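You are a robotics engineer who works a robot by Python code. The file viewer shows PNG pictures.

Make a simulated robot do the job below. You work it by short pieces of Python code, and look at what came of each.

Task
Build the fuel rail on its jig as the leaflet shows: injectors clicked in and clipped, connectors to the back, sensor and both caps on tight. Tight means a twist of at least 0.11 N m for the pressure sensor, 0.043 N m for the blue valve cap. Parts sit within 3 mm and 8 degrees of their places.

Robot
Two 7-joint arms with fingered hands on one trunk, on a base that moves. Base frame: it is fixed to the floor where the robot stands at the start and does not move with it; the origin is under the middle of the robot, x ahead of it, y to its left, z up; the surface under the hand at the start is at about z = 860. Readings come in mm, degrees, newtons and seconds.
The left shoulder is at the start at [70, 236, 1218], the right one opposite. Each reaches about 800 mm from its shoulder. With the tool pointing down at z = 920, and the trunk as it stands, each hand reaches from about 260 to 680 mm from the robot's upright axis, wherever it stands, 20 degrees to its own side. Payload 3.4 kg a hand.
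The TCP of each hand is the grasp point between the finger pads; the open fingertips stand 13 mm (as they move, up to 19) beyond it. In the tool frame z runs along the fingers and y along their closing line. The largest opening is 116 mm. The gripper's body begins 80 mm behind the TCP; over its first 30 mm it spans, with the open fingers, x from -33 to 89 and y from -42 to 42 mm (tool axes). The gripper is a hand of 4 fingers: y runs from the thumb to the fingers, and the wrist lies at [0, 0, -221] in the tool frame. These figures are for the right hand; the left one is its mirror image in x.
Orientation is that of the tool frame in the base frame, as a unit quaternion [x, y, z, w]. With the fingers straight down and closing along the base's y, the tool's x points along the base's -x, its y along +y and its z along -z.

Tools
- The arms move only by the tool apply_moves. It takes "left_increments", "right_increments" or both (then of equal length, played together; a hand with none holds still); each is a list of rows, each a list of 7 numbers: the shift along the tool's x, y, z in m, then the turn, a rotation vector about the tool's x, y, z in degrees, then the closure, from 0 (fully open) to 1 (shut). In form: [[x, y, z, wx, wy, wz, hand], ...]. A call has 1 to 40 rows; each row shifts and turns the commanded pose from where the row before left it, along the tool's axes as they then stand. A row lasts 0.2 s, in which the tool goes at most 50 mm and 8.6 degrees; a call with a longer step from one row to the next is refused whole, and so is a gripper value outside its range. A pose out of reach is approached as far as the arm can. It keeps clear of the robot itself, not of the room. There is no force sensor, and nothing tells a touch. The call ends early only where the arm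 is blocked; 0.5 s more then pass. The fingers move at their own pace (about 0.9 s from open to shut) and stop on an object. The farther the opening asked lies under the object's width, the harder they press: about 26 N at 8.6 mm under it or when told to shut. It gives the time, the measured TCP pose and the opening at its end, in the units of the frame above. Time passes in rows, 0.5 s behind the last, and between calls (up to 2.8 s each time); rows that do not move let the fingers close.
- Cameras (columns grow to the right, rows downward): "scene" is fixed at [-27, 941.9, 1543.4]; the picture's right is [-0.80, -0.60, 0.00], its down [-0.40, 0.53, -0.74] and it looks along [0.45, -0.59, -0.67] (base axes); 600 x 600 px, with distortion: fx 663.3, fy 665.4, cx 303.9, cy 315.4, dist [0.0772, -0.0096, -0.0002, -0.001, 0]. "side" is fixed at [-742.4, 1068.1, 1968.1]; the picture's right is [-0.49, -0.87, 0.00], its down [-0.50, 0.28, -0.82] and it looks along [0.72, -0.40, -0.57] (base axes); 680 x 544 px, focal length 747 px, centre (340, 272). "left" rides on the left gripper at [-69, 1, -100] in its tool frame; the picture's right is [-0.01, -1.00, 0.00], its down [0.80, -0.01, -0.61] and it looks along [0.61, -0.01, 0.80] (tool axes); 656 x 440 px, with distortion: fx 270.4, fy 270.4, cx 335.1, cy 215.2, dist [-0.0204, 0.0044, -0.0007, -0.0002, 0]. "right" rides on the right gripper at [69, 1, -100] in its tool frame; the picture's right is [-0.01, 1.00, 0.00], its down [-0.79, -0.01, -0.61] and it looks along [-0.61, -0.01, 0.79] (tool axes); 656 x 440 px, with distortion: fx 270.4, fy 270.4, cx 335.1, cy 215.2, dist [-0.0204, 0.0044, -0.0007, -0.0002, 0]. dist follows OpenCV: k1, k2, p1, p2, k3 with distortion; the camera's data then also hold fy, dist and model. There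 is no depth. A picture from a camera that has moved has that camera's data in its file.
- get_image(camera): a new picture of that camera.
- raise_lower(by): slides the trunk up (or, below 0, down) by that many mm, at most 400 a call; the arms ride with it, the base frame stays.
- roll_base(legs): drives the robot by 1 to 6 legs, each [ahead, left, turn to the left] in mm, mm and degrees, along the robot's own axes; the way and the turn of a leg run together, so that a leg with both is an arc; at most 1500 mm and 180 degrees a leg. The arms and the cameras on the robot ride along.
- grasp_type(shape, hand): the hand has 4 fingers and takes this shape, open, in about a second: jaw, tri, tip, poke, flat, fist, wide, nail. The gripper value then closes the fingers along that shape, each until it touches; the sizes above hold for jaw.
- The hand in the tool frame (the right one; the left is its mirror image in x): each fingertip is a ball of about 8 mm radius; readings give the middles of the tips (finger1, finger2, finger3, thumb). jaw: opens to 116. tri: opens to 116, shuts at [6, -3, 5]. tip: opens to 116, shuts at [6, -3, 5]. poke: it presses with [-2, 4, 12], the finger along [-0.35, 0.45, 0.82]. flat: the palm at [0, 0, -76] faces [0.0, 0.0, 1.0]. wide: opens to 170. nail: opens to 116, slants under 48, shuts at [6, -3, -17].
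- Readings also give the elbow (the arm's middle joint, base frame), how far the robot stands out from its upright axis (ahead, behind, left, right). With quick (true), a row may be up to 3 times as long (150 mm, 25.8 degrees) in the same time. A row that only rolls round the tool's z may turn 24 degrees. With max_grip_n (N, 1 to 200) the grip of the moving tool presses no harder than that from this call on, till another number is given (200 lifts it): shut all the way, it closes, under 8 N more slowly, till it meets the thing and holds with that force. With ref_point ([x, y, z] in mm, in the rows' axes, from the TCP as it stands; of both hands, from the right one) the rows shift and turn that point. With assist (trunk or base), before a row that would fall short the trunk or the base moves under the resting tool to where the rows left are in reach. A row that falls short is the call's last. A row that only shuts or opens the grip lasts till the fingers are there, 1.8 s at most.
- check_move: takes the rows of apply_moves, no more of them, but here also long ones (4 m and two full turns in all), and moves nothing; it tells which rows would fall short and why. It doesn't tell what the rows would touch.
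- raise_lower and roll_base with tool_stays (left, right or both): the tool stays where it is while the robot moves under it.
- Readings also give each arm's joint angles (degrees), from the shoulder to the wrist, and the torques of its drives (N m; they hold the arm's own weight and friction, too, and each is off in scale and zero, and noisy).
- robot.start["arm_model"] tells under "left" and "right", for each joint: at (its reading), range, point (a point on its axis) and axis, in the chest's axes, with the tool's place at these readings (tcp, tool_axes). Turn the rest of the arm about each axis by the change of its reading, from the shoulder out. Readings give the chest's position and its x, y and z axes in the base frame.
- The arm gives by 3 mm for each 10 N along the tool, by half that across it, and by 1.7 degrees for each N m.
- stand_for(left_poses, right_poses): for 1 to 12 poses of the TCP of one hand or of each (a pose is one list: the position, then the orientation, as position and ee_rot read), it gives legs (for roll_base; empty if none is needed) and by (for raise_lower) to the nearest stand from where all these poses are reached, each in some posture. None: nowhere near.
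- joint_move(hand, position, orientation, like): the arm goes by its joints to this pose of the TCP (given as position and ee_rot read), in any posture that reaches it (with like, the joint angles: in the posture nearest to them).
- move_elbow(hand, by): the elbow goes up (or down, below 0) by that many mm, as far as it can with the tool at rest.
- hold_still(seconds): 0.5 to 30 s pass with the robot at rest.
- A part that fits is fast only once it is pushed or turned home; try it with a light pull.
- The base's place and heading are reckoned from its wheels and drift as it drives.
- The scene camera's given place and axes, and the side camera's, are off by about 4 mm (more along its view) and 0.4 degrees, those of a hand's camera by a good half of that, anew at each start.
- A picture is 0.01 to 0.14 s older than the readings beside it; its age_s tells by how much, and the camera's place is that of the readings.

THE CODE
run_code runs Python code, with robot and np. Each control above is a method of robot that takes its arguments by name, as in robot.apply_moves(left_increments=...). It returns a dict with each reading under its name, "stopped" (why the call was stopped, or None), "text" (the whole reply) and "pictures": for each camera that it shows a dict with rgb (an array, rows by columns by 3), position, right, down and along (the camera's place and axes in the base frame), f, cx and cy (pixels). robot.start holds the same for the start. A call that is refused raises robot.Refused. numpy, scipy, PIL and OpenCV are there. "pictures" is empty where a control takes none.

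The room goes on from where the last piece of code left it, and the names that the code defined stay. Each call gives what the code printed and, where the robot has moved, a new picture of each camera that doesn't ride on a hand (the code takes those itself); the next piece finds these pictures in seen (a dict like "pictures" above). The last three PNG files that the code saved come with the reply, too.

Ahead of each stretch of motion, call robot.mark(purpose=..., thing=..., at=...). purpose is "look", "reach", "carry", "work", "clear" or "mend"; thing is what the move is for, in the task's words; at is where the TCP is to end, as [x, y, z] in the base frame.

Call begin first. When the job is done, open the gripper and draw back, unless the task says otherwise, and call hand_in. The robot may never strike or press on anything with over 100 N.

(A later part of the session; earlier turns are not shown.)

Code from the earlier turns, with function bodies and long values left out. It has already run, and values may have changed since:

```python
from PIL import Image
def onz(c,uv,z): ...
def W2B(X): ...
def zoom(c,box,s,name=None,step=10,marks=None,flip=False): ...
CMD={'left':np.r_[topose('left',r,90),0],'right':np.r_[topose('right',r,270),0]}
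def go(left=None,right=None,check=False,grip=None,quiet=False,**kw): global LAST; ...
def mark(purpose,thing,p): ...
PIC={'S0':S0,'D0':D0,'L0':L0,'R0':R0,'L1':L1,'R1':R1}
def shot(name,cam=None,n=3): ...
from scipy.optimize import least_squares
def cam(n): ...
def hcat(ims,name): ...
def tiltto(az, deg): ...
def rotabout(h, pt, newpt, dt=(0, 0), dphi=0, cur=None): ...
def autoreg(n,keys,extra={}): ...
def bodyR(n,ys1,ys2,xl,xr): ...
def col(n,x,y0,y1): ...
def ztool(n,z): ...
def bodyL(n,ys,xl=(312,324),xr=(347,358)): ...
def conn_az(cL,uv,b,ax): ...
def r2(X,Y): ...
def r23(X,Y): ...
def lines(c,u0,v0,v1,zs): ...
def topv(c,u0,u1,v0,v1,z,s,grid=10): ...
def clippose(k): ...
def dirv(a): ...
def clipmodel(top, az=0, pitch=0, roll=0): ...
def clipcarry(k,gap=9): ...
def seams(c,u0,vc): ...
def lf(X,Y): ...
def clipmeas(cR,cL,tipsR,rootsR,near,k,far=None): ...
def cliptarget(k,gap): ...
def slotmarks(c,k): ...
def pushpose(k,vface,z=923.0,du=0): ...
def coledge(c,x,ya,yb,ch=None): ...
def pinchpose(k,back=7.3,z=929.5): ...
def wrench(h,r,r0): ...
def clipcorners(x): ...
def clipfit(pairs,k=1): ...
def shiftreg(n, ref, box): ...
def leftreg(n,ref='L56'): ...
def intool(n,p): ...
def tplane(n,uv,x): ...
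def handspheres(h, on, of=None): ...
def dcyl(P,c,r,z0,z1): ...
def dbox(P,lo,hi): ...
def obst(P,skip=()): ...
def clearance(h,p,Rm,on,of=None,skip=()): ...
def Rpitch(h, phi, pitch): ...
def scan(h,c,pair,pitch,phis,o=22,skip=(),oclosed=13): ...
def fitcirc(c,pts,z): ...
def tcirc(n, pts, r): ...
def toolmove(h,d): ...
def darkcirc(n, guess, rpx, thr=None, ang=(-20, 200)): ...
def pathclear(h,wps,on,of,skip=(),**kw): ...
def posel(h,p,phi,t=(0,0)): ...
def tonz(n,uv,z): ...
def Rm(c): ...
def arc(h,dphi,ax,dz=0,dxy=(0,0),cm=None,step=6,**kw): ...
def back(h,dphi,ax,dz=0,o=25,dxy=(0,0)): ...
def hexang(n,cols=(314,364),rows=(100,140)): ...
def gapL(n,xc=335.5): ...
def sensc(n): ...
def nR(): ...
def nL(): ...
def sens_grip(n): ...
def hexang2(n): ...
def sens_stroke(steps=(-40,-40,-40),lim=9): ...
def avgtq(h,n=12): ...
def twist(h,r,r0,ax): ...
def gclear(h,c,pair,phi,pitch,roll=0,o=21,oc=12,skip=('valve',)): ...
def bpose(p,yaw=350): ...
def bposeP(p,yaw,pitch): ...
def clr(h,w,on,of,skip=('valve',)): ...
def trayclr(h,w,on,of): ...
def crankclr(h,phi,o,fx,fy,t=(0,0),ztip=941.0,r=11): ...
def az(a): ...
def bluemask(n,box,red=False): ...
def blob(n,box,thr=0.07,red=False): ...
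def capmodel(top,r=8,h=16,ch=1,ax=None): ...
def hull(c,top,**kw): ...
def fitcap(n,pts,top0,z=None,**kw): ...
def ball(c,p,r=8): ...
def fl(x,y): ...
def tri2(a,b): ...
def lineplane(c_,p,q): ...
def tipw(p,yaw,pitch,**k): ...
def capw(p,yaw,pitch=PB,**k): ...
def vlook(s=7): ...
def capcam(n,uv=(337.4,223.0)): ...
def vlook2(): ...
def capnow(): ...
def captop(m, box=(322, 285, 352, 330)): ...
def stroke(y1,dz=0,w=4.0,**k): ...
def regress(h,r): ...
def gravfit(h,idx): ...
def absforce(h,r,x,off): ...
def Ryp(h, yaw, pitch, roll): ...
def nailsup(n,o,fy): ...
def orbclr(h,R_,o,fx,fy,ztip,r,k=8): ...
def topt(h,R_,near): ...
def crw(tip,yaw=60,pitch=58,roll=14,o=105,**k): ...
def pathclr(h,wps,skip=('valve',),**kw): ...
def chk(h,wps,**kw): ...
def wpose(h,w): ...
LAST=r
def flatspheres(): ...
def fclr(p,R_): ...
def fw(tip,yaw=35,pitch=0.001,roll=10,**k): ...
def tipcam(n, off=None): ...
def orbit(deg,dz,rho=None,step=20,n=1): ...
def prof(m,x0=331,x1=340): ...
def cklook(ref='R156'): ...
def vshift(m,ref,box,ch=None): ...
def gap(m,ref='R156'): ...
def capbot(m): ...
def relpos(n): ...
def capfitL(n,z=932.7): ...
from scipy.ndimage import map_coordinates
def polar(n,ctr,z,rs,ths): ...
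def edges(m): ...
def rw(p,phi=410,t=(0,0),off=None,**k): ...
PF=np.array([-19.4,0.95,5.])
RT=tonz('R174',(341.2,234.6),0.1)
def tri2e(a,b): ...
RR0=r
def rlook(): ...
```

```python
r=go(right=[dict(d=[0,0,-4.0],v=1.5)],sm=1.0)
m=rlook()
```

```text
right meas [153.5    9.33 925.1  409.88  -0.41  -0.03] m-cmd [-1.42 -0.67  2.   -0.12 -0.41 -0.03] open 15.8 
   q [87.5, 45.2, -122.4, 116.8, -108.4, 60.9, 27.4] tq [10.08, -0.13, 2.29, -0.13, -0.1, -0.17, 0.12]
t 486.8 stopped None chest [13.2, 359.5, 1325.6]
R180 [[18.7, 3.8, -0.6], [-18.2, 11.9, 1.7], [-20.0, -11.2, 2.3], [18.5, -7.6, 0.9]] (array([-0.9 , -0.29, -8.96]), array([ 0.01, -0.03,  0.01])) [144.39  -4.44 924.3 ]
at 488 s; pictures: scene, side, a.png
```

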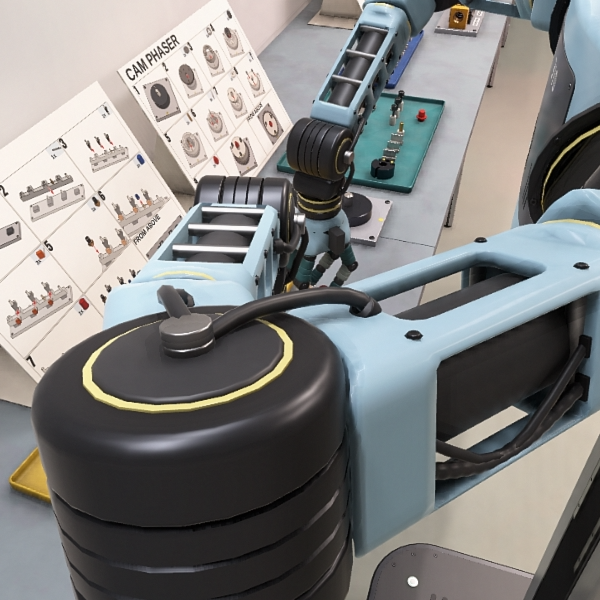

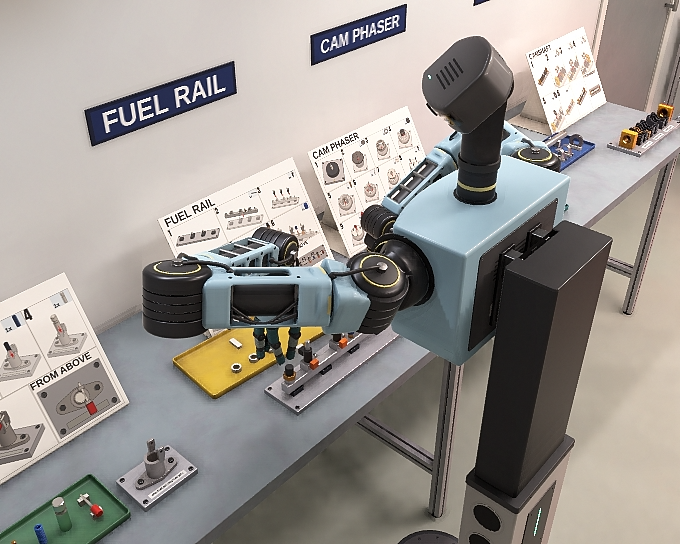

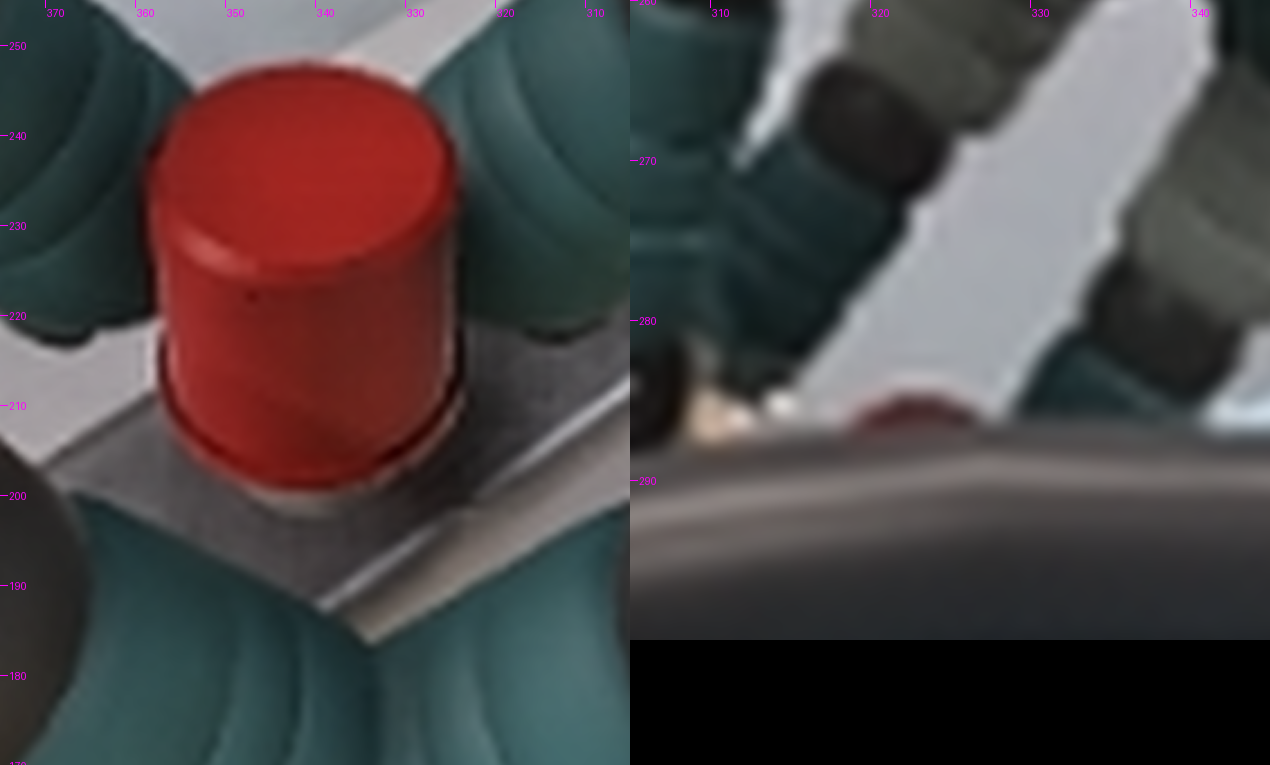

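```python
r=go(right=[dict(d=az(50)*0.8+[0,0,-3.5],v=1.5)],sm=1.0)
m=rlook()
```

```text
right meas [149.48   4.36 920.8  410.    -0.57  -0.07] m-cmd [-5.95 -6.26  1.2  -0.   -0.57 -0.07] open 10.8 
   q [86.7, 44.4, -122.6, 116.4, -109.0, 60.5, 28.0] tq [19.21, 3.25, 3.98, -3.94, -2.91, 1.27, 0.11]
t 492.0 stopped None chest [9.5, 361.0, 1326.3]
R181 [[18.5, 3.6, 0.3], [-19.0, 3.9, -0.1], [-19.2, -2.0, -1.3], [18.5, -7.6, 0.9]] (array([ 8.04, 10.35,  1.21]), array([ 0.33, -0.1 ,  0.05])) [139.05  -9.7  919.41]
at 492 s; pictures: scene, side, a.png
```

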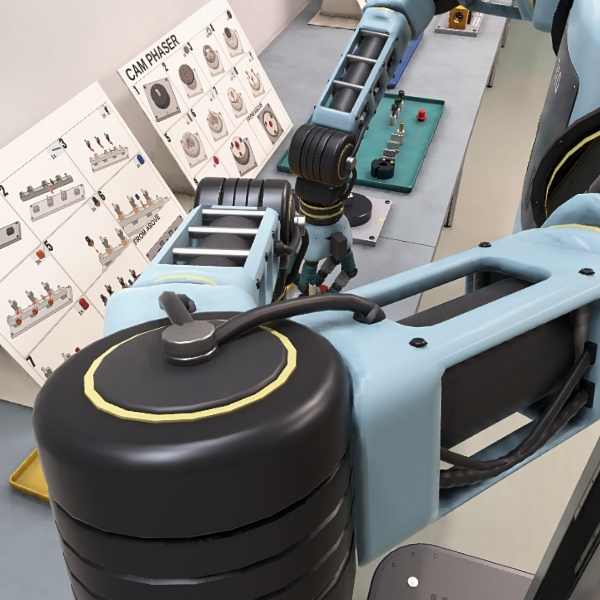

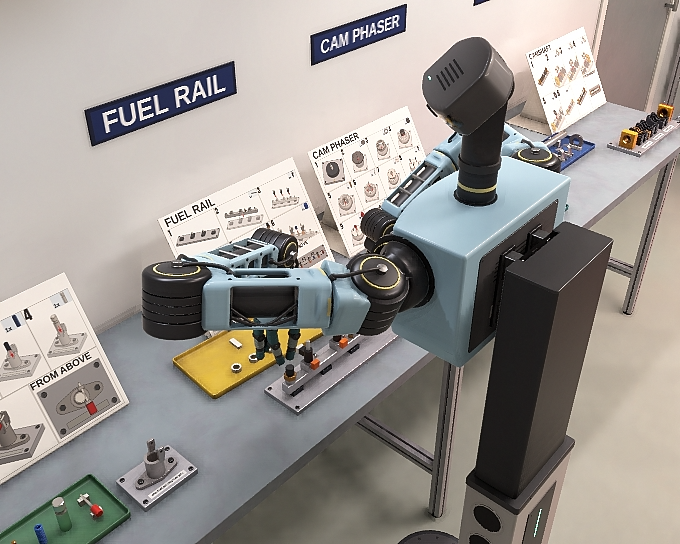

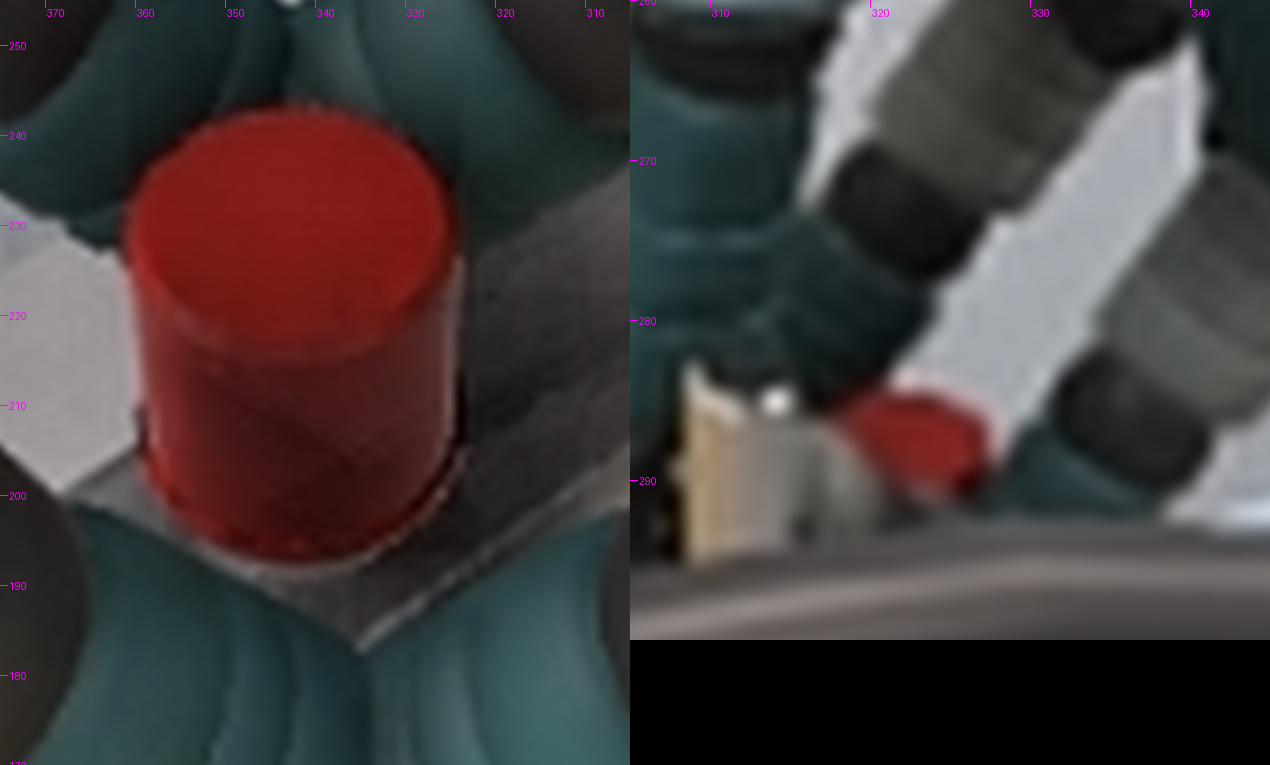

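```python
wr=[dict(d=-az(50)*9.5,v=5),dict(d=[0,0,28],v=14),dict(d=az(50)*13.5,v=9)]
mark('mend','red cap',CMD['right'][:3]+az(50)*4+[0,0,22])
r=go(right=wr,sm=1.0);RR0=r
m=nR();c2=cam(m);shot('S11');print(m,r['right_fingertips'])
hcat([zoom(c2,(300,170,385,270),8,flip=True),zoom(cam('S11'),(300,255,345,305),14)],'a.png')
```

```text
right meas [157.75  12.53 946.4  409.88  -0.27  -0.24] m-cmd [-0.24 -1.15 -1.2  -0.12 -0.27 -0.24] open 9.6 
   q [90.9, 46.9, -122.0, 119.2, -105.9, 62.9, 26.5] tq [13.95, 0.32, 4.34, 0.12, -0.1, 0.0, 0.11]
t 493.8 stopped None chest [14.7, 358.2, 1326.4]
R182 [[19.2, 12.5, 5.4], [-19.1, 12.9, 5.3], [-19.3, -12.8, 5.4], [18.3, -13.2, 4.0]]
at 494 s; pictures: scene, side, a.png
```

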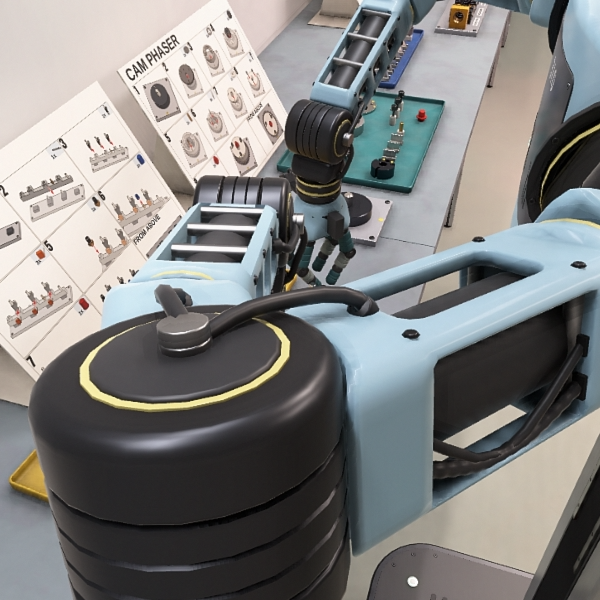

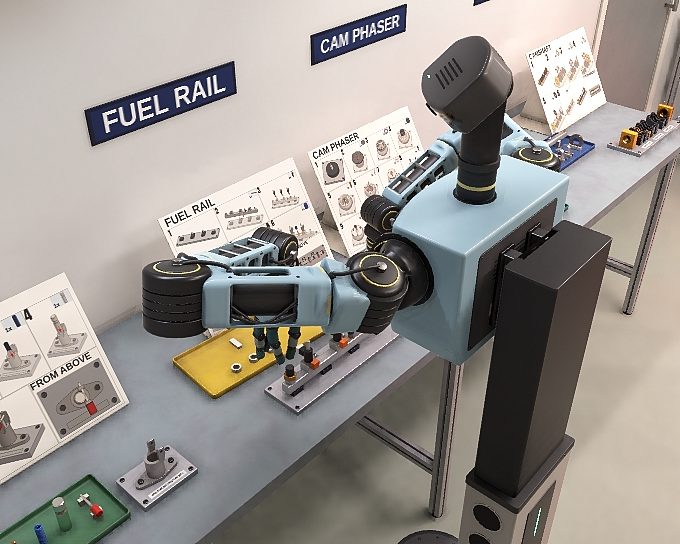

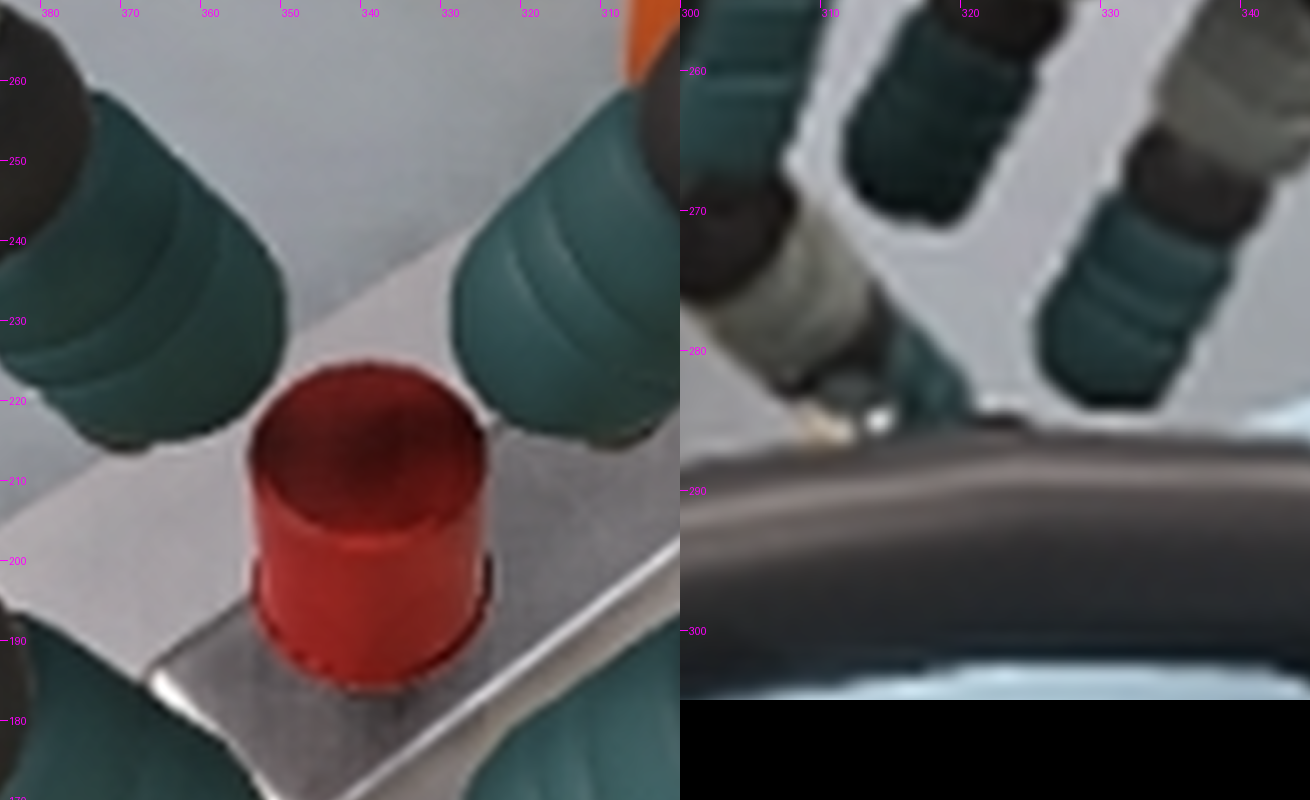

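```python
pp=tipcam(m,PF);print(pp)
for z in (928,930,932): 
    x,e=fitcirc(c2,[(354.1,213.3),(324.2,213.3),(339.2,225.0),(339.2,201.5),(349.8,221.6),(328.6,221.6)],z);print(z,x,(x[:2]-pp[:2])@az(50)[:2],(x[:2]-pp[:2])@az(140)[:2])
print([W2B(onz(c2,p,907.5)) for p in ((342,170.5),(300.3,202),(366.3,185.5),(354,194.5))])
c8=cam('R178');print([W2B(onz(c8,p,907.5)) for p in ((337,186.2),(305.2,209.5),(367.5,200.8),(357,208.3))],W2B(onz(c8,(341.3,201),907.5)))
```

```text
[145.9   -1.33 940.41]
928 [147.21   0.02   7.96] 1.8779278269707844 -0.13571330746233579
930 [148.16   1.2    7.82] 3.3942161195943825 -0.10064761793355759
932 [149.11   2.39   7.68] 4.910504417017764 -0.06558192502708682
[array([158.28,  10.16, 907.5 ]), array([125.28,  10.25, 907.5 ]), array([162.78,  -6.67, 907.5 ]), array([153.45,  -6.9 , 907.5 ])]
[array([153.91,   8.35, 907.5 ]), array([131.03,   8.43, 907.5 ]), array([160.4 ,  -9.34, 907.5 ]), array([153.07,  -9.58, 907.5 ])] [149.66  -0.21 907.5 ]
at 494 s; pictures: none, as the robot has not moved
```

```python
wr=[dict(d=az(50)*2.3,o=0,n=2),dict(d=[0,0,-4],v=3),dict(d=[0,0,-8],v=2)]
mark('work','red cap',CMD['right'][:3]+az(50)*2.3+[0,0,-12])
r=go(right=wr,sm=1.0)
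m=nR();c2=cam(m);shot('S12');print(m,r['right_fingertips'],wrench('right',r,RR0))
hcat([zoom(c2,(300,170,385,270),8,flip=True),zoom(cam('S12'),(300,255,345,305),14)],'a.png')
```

```text
right meas [159.45  15.65 941.5  409.88  -0.54   0.44] m-cmd [-0.03  0.21  5.9  -0.12 -0.54  0.44] open 0.0 
   q [90.0, 46.8, -121.7, 117.4, -105.0, 62.1, 24.5] tq [4.34, -0.5, -0.23, -0.72, -0.36, -0.5, 0.21]
t 496.3 stopped None chest [13.5, 358.5, 1327.2]
R183 [[18.8, 5.2, 4.5], [-18.6, 4.2, 3.4], [-17.9, -7.4, 5.0], [17.6, -5.0, 4.0]] (array([ -2.8 ,   0.78, -25.45]), array([ 0.14, -0.12, -0.08]))
at 496 s; pictures: scene, side, a.png
```

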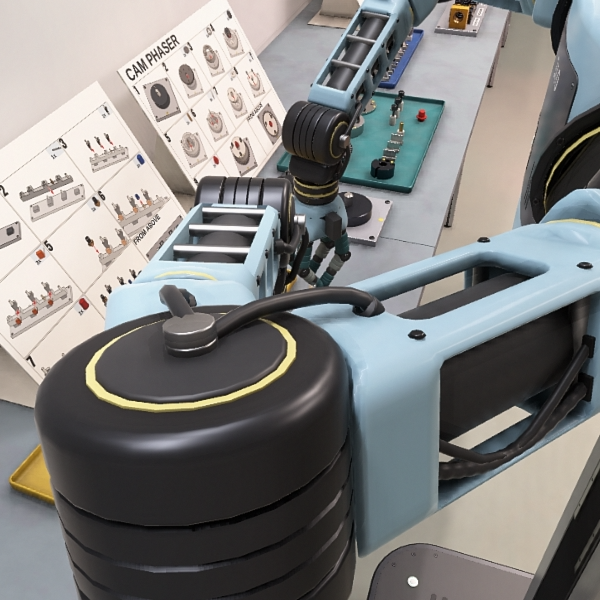

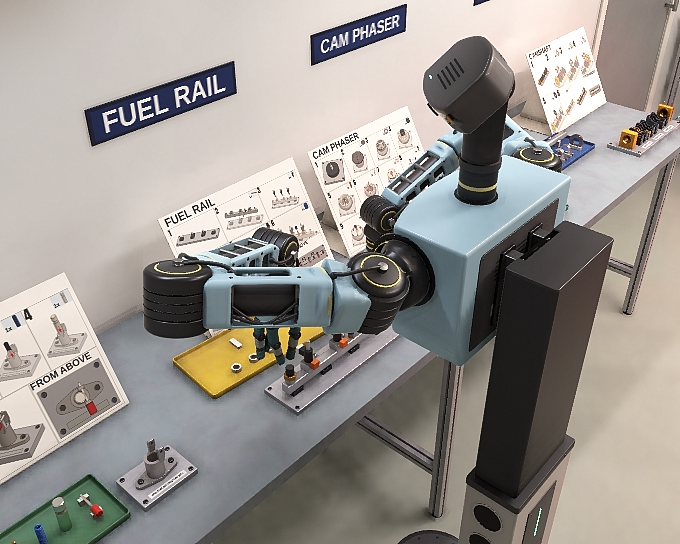

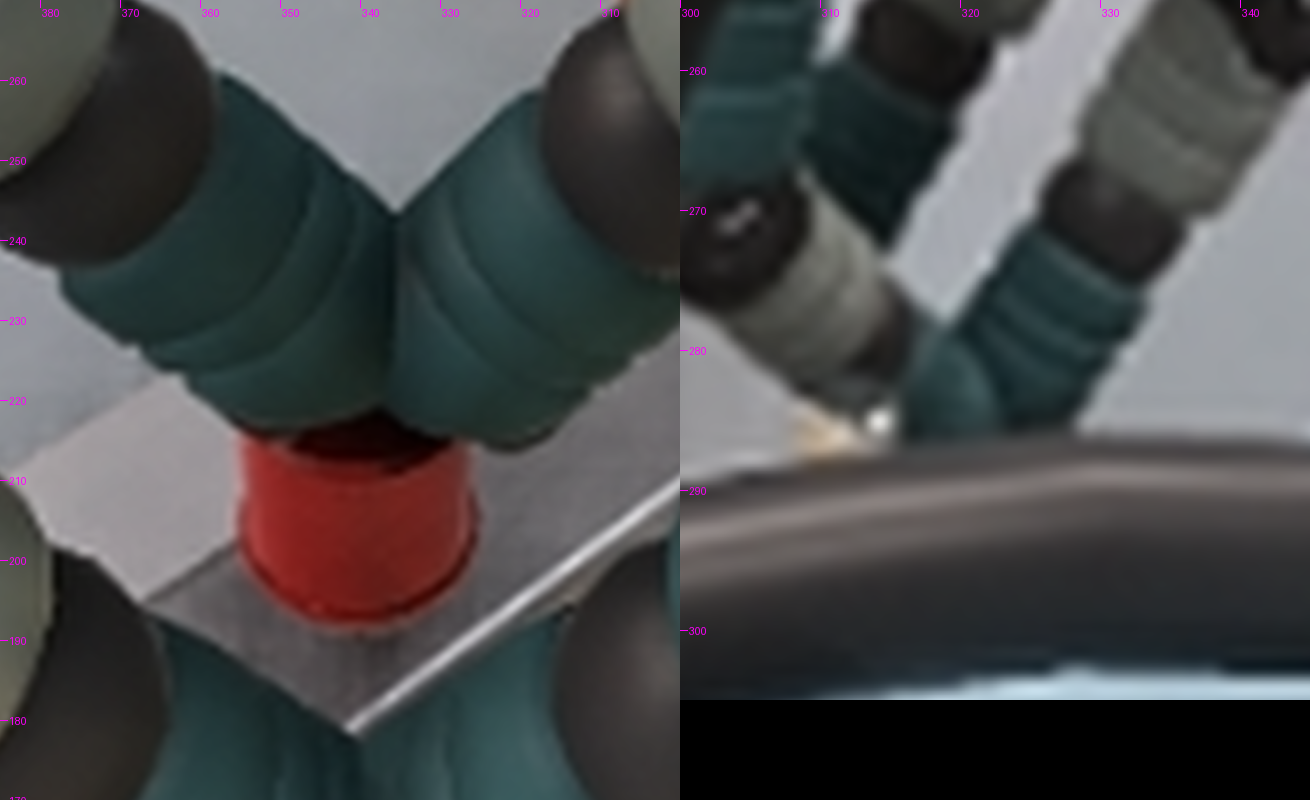

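```python
def brightline(n,p0,p1,k=12):
    g=PIC[n]['rgb'].astype(float).mean(-1);p0=np.array(p0,float);p1=np.array(p1,float);t=(p1-p0)/np.linalg.norm(p1-p0);nn=np.array([-t[1],t[0]]);out=[]
    for f in np.linspace(0,1,k):
        s=np.linspace(-2.5,2.5,51);q=p0*(1-f)+p1*f+s[:,None]*nn;v=map_coordinates(g,[q[:,1]-.5,q[:,0]-.5],order=3);w=np.clip(v-(v.max()*.7+v.min()*.3),0,None);out.append((q*w[:,None]).sum(0)/w.sum())
    return out
def flangeh(n,box,l0,l1):
    c=cam(n);S=blob(n,box,0.16,red=True);y0=S[:,1].min();pts=S[S[:,1]<y0+9][::4]
    ln=np.array([W2B(onz(c,p,907.5)) for p in brightline(n,l0,l1)]);co=np.polyfit(ln[:,0],ln[:,1],1)
    res=[]
    for z in (912,916):
        P=np.array([W2B(onz(c,p,z))[:2] for p in pts]);s=least_squares(lambda x:np.linalg.norm(P-x,axis=1)-8.55,P.mean(0)-az(50)[:2]*6);res.append(np.polyval(co,s.x[0])-s.x[1])
    return round(912+4*(res[0]-8.9)/(res[0]-res[1])-907.5,2),round(np.degrees(co[0]),1)
for n_,box,l0,l1 in (('R178',(315,190,365,250),(333,189),(307,208)),('R179',(315,190,365,250),(334,189.7),(307,209.7)),('R180',(315,190,365,250),(336,190),(307,211)),('R182',(315,175,365,230),(338,173.5),(303,200)),('R183',(315,182,365,220),(339,181),(303,208))):
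    print(n_,flangeh(n_,box,l0,l1))
```

```text
R178 (np.float64(10.1), np.float64(0.0))
R179 (np.float64(9.47), np.float64(1.8))
R180 (np.float64(8.47), np.float64(0.6))
R182 (np.float64(6.96), np.float64(0.4))
R183 (np.float64(7.24), np.float64(0.2))
at 496 s; pictures: none, as the robot has not moved
```

```python
wr=[dict(d=[0,0,10],v=5),dict(o=23,n=2,d=az(50)*0.6),dict(z=931.3,v=7)]
mark('reach','red cap',np.r_[CMD['right'][:2],931.3])
r=go(right=wr,sm=0.8);RR0=r
ma=nR();print(ma,flangeh(ma,(315,190,365,255),(334,190),(307,209)))
zoom(cam(ma),(295,170,385,265),8,'a.png',flip=True);print(tonz(ma,(340,236),0))
```

```text
right meas [160.11  15.74 931.3  409.77  -0.41  -0.03] m-cmd [ 0.25 -0.16  0.   -0.23 -0.41 -0.03] open 22.2 
   q [88.5, 46.0, -122.1, 116.5, -107.1, 61.3, 25.6] tq [13.23, -0.09, 4.18, -0.22, -0.15, -0.03, 0.17]
t 498.6 stopped None chest [14.4, 358.1, 1327.1]
R184 (np.float64(13.03), np.float64(-8.0))
[-17.95   1.17   0.  ]
at 499 s; pictures: scene, side, a.png
```

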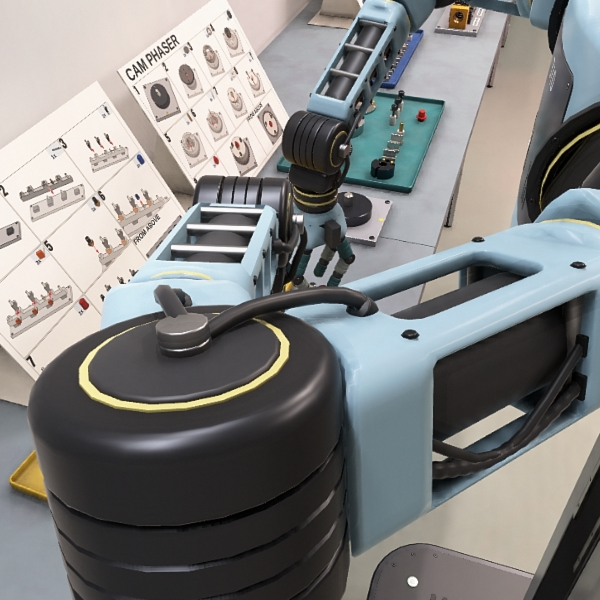

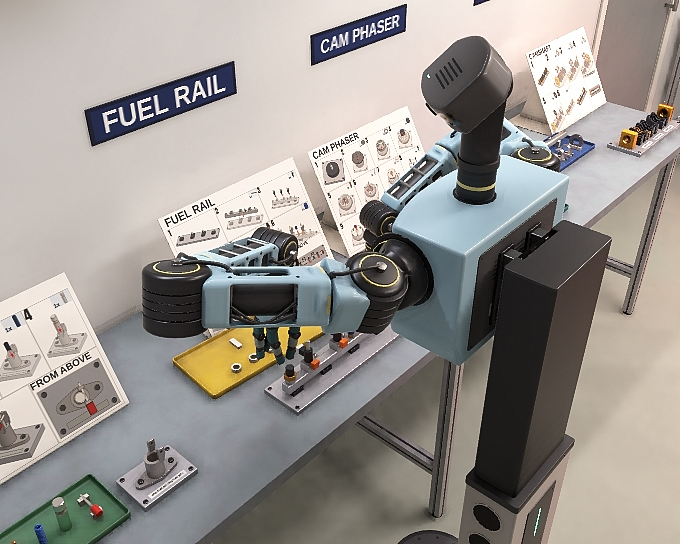

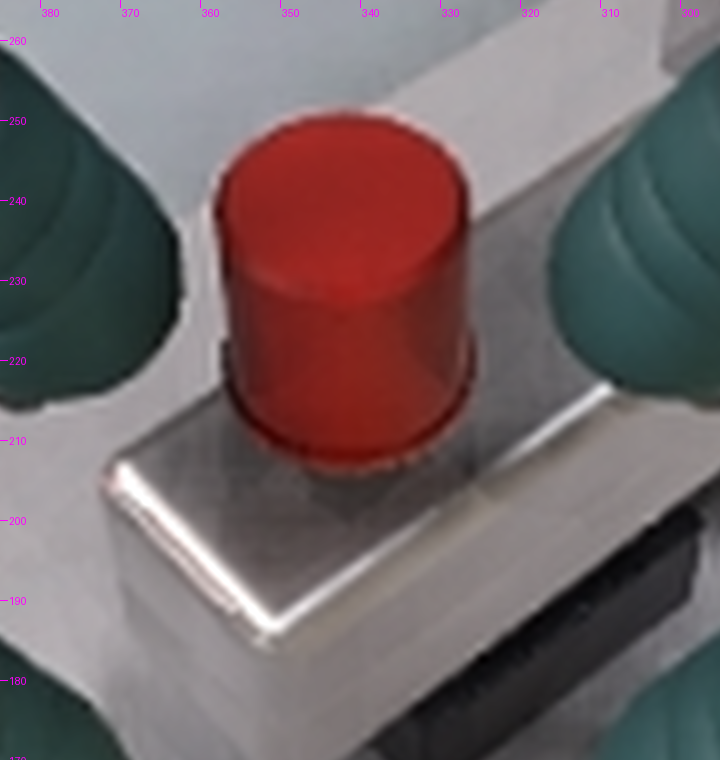

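```python
mark('work','red cap',CMD['right'][:3]+[0,0,1])
r=go(right=[dict(d=az(320)*1.3,o=19,n=1),dict(o=11,n=2.5),dict(d=[0,0,0],n=1.5)],sm=0.6)
mb=nR();print(mb,r['right_fingertips'],wrench('right',r,RR0))
zoom(cam(mb),(295,170,385,265),8,'a.png',flip=True)
```

```text
right meas [160.93  15.36 930.2  409.77  -0.31  -0.09] m-cmd [ 0.08  0.29 -1.1  -0.23 -0.31 -0.09] open 10.0 
   q [88.5, 46.5, -122.3, 116.9, -107.4, 61.2, 25.7] tq [12.67, -0.01, 3.9, 0.06, 0.06, 0.02, 0.12]
t 500.2 stopped None chest [14.4, 358.3, 1327.1]
R185 [[19.3, 12.9, 5.2], [-19.3, 14.5, 5.1], [-19.1, -14.8, 4.7], [18.0, -12.9, 4.9]] (array([ 0.04, -1.02, -0.22]), array([-0.03,  0.02,  0.04]))
at 500 s; pictures: scene, side, a.png
```

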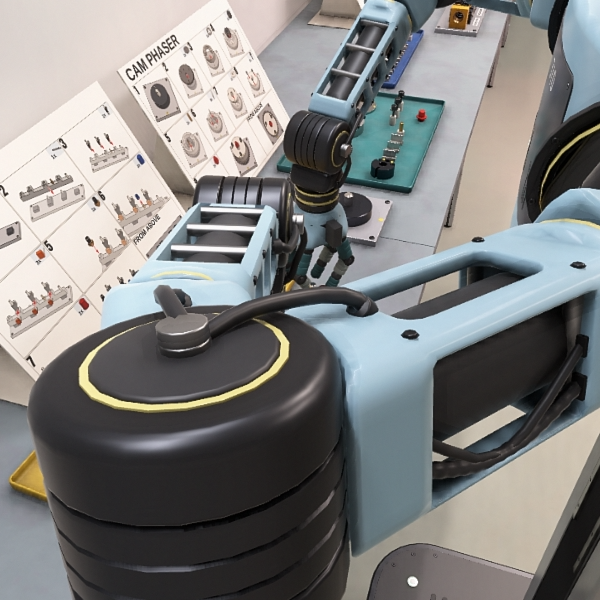

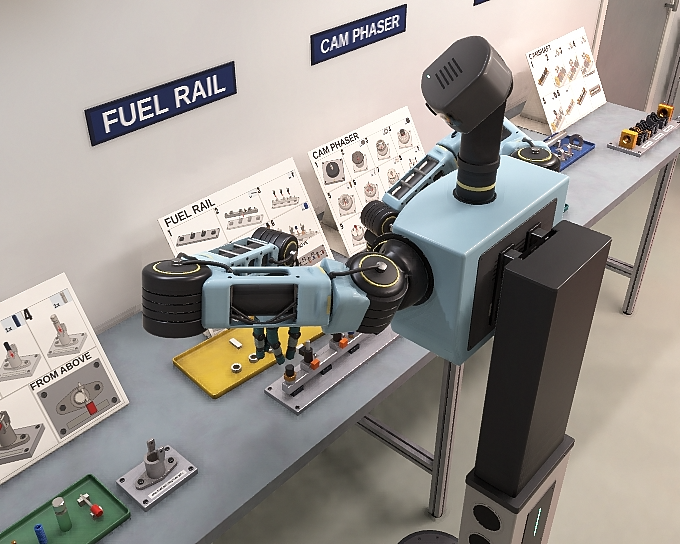

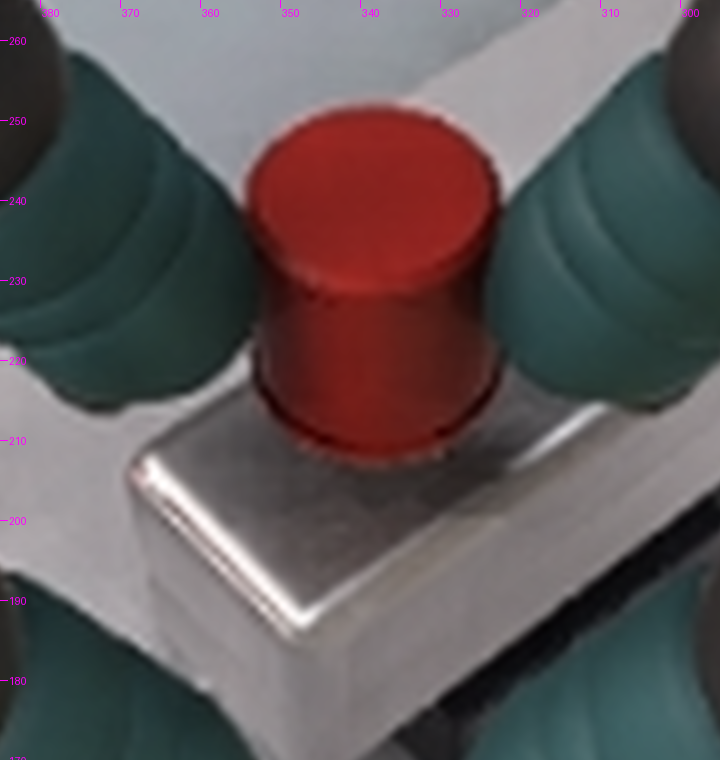

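```python
RP=LAST
r=go(right=[dict(d=[0,0,2.5],v=1.2)],sm=0.8)
mc=nR();print(mc,r['right_fingertips'],wrench('right',r,RP))
print('cap',vshift(mc,mb,(328,204,350,250)),'rail',vshift(mc,mb,(335,180,368,204)))
hcat([zoom(cam(k),(295,170,385,265),7,flip=True) for k in (mb,mc)],'a.png')
```

```text
right meas [160.42  14.47 932.1  409.77  -0.31  -0.09] m-cmd [-0.43 -0.59 -1.7  -0.23 -0.31 -0.09] open 10.8 
   q [88.6, 46.5, -122.2, 117.1, -107.3, 61.5, 25.7] tq [14.81, -0.18, 4.85, 0.53, 0.12, 0.15, 0.12]
t 501.1 stopped None chest [14.7, 358.3, 1327.0]
R186 [[19.4, 14.2, 5.2], [-19.3, 14.5, 5.1], [-19.1, -14.8, 4.7], [18.0, -12.9, 4.9]] (array([ 0.48, -0.46,  5.94]), array([ 0.01, -0.  ,  0.  ]))
cap [ 0.53 -1.48] rail [ 0.49 -1.08]
at 501 s; pictures: scene, side, a.png
```

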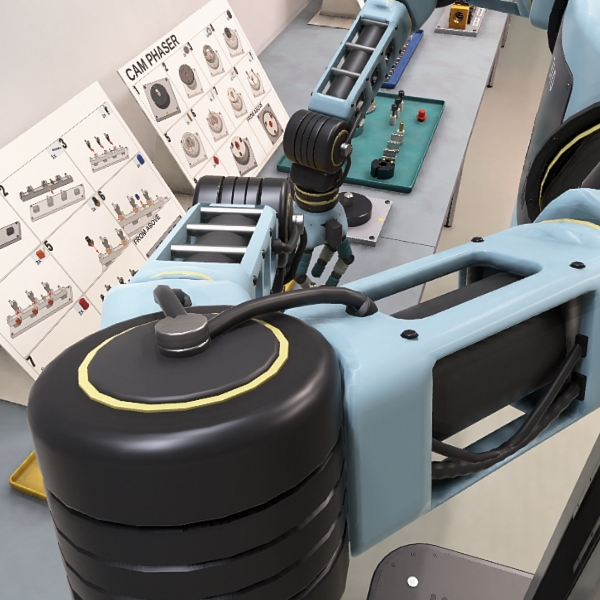

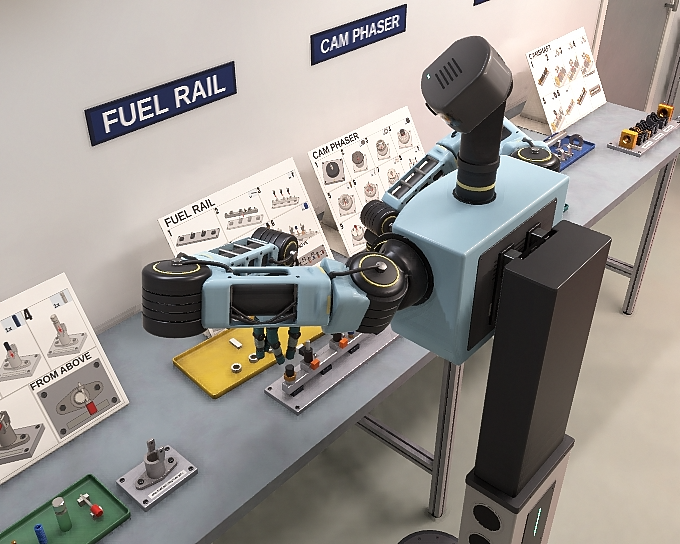

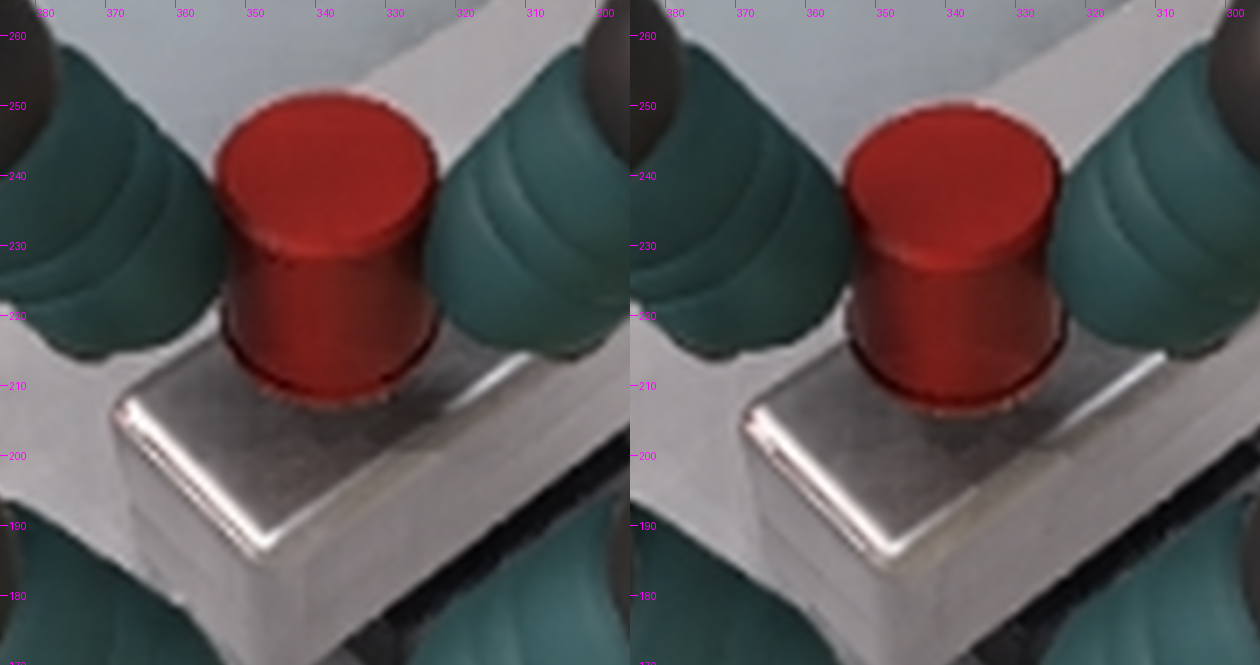

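```python
wr=[dict(d=[0,0,-1.5],o=16,n=1.5),dict(o=24,n=1),dict(d=[2,0,30],v=15),dict(p=[175,-5,1010],phi=392,o=50),dict(p=[190,-15,1045],phi=360,o=116,t=tiltto(180,8))]
print(pathclr('right',wr,skip=('inlet',)),chk('right',wr))
mark('clear','red cap',[190,-15,1045])
r=go(right=wr,sm=1.2)
r=robot.grasp_type(shape='jaw',hand='left');LAST=r;print(r['left_fingertips'],r['left_grip_width'])
m=nR();n=nL();print(m,n)
Image.fromarray(PIC[m]['rgb'][::-1,::-1]).resize((1312,880),Image.LANCZOS).save('a.png')
zoom(cam(m),(285,130,395,340),5,'b.png',flip=True)
Image.fromarray(PIC[n]['rgb'][::-1,::-1]).resize((1312,880),Image.LANCZOS).save('c.png')
```

```text
[(10.9, 'con3'), (9.9, 'con3'), (9.1, 'con3'), (12.5, 'con3'), (20.1, 'con3'), (28.7, 'con3'), (35.5, 'inj3'), (44.4, 'inj3'), (55.1, 'inj3'), (67.7, 'inj3'), (82.1, 'inj3'), (95.6, 'inj3'), (100.9, 'inj3')] every row is in reach
right meas [ 189.64  -15.76 1042.6   359.64   -0.09    8.24] m-cmd [-0.36 -0.76 -2.4  -0.36 -0.09  0.24] open 113.6 
   q [100.1, 70.8, -114.5, 135.1, -94.6, 69.7, 64.1] tq [9.72, -0.77, 4.22, -0.55, 0.06, -0.06, 0.12]
t 504.7 stopped None chest [14.4, 357.4, 1325.9]
[[-19.5, 64.5, 6.0], [18.6, 64.1, 6.4], [18.4, -64.5, 5.9], [-17.7, -60.7, 7.4]] 115.9
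R187 L137
at 506 s; pictures: scene, side, a.png, b.png, c.png
```

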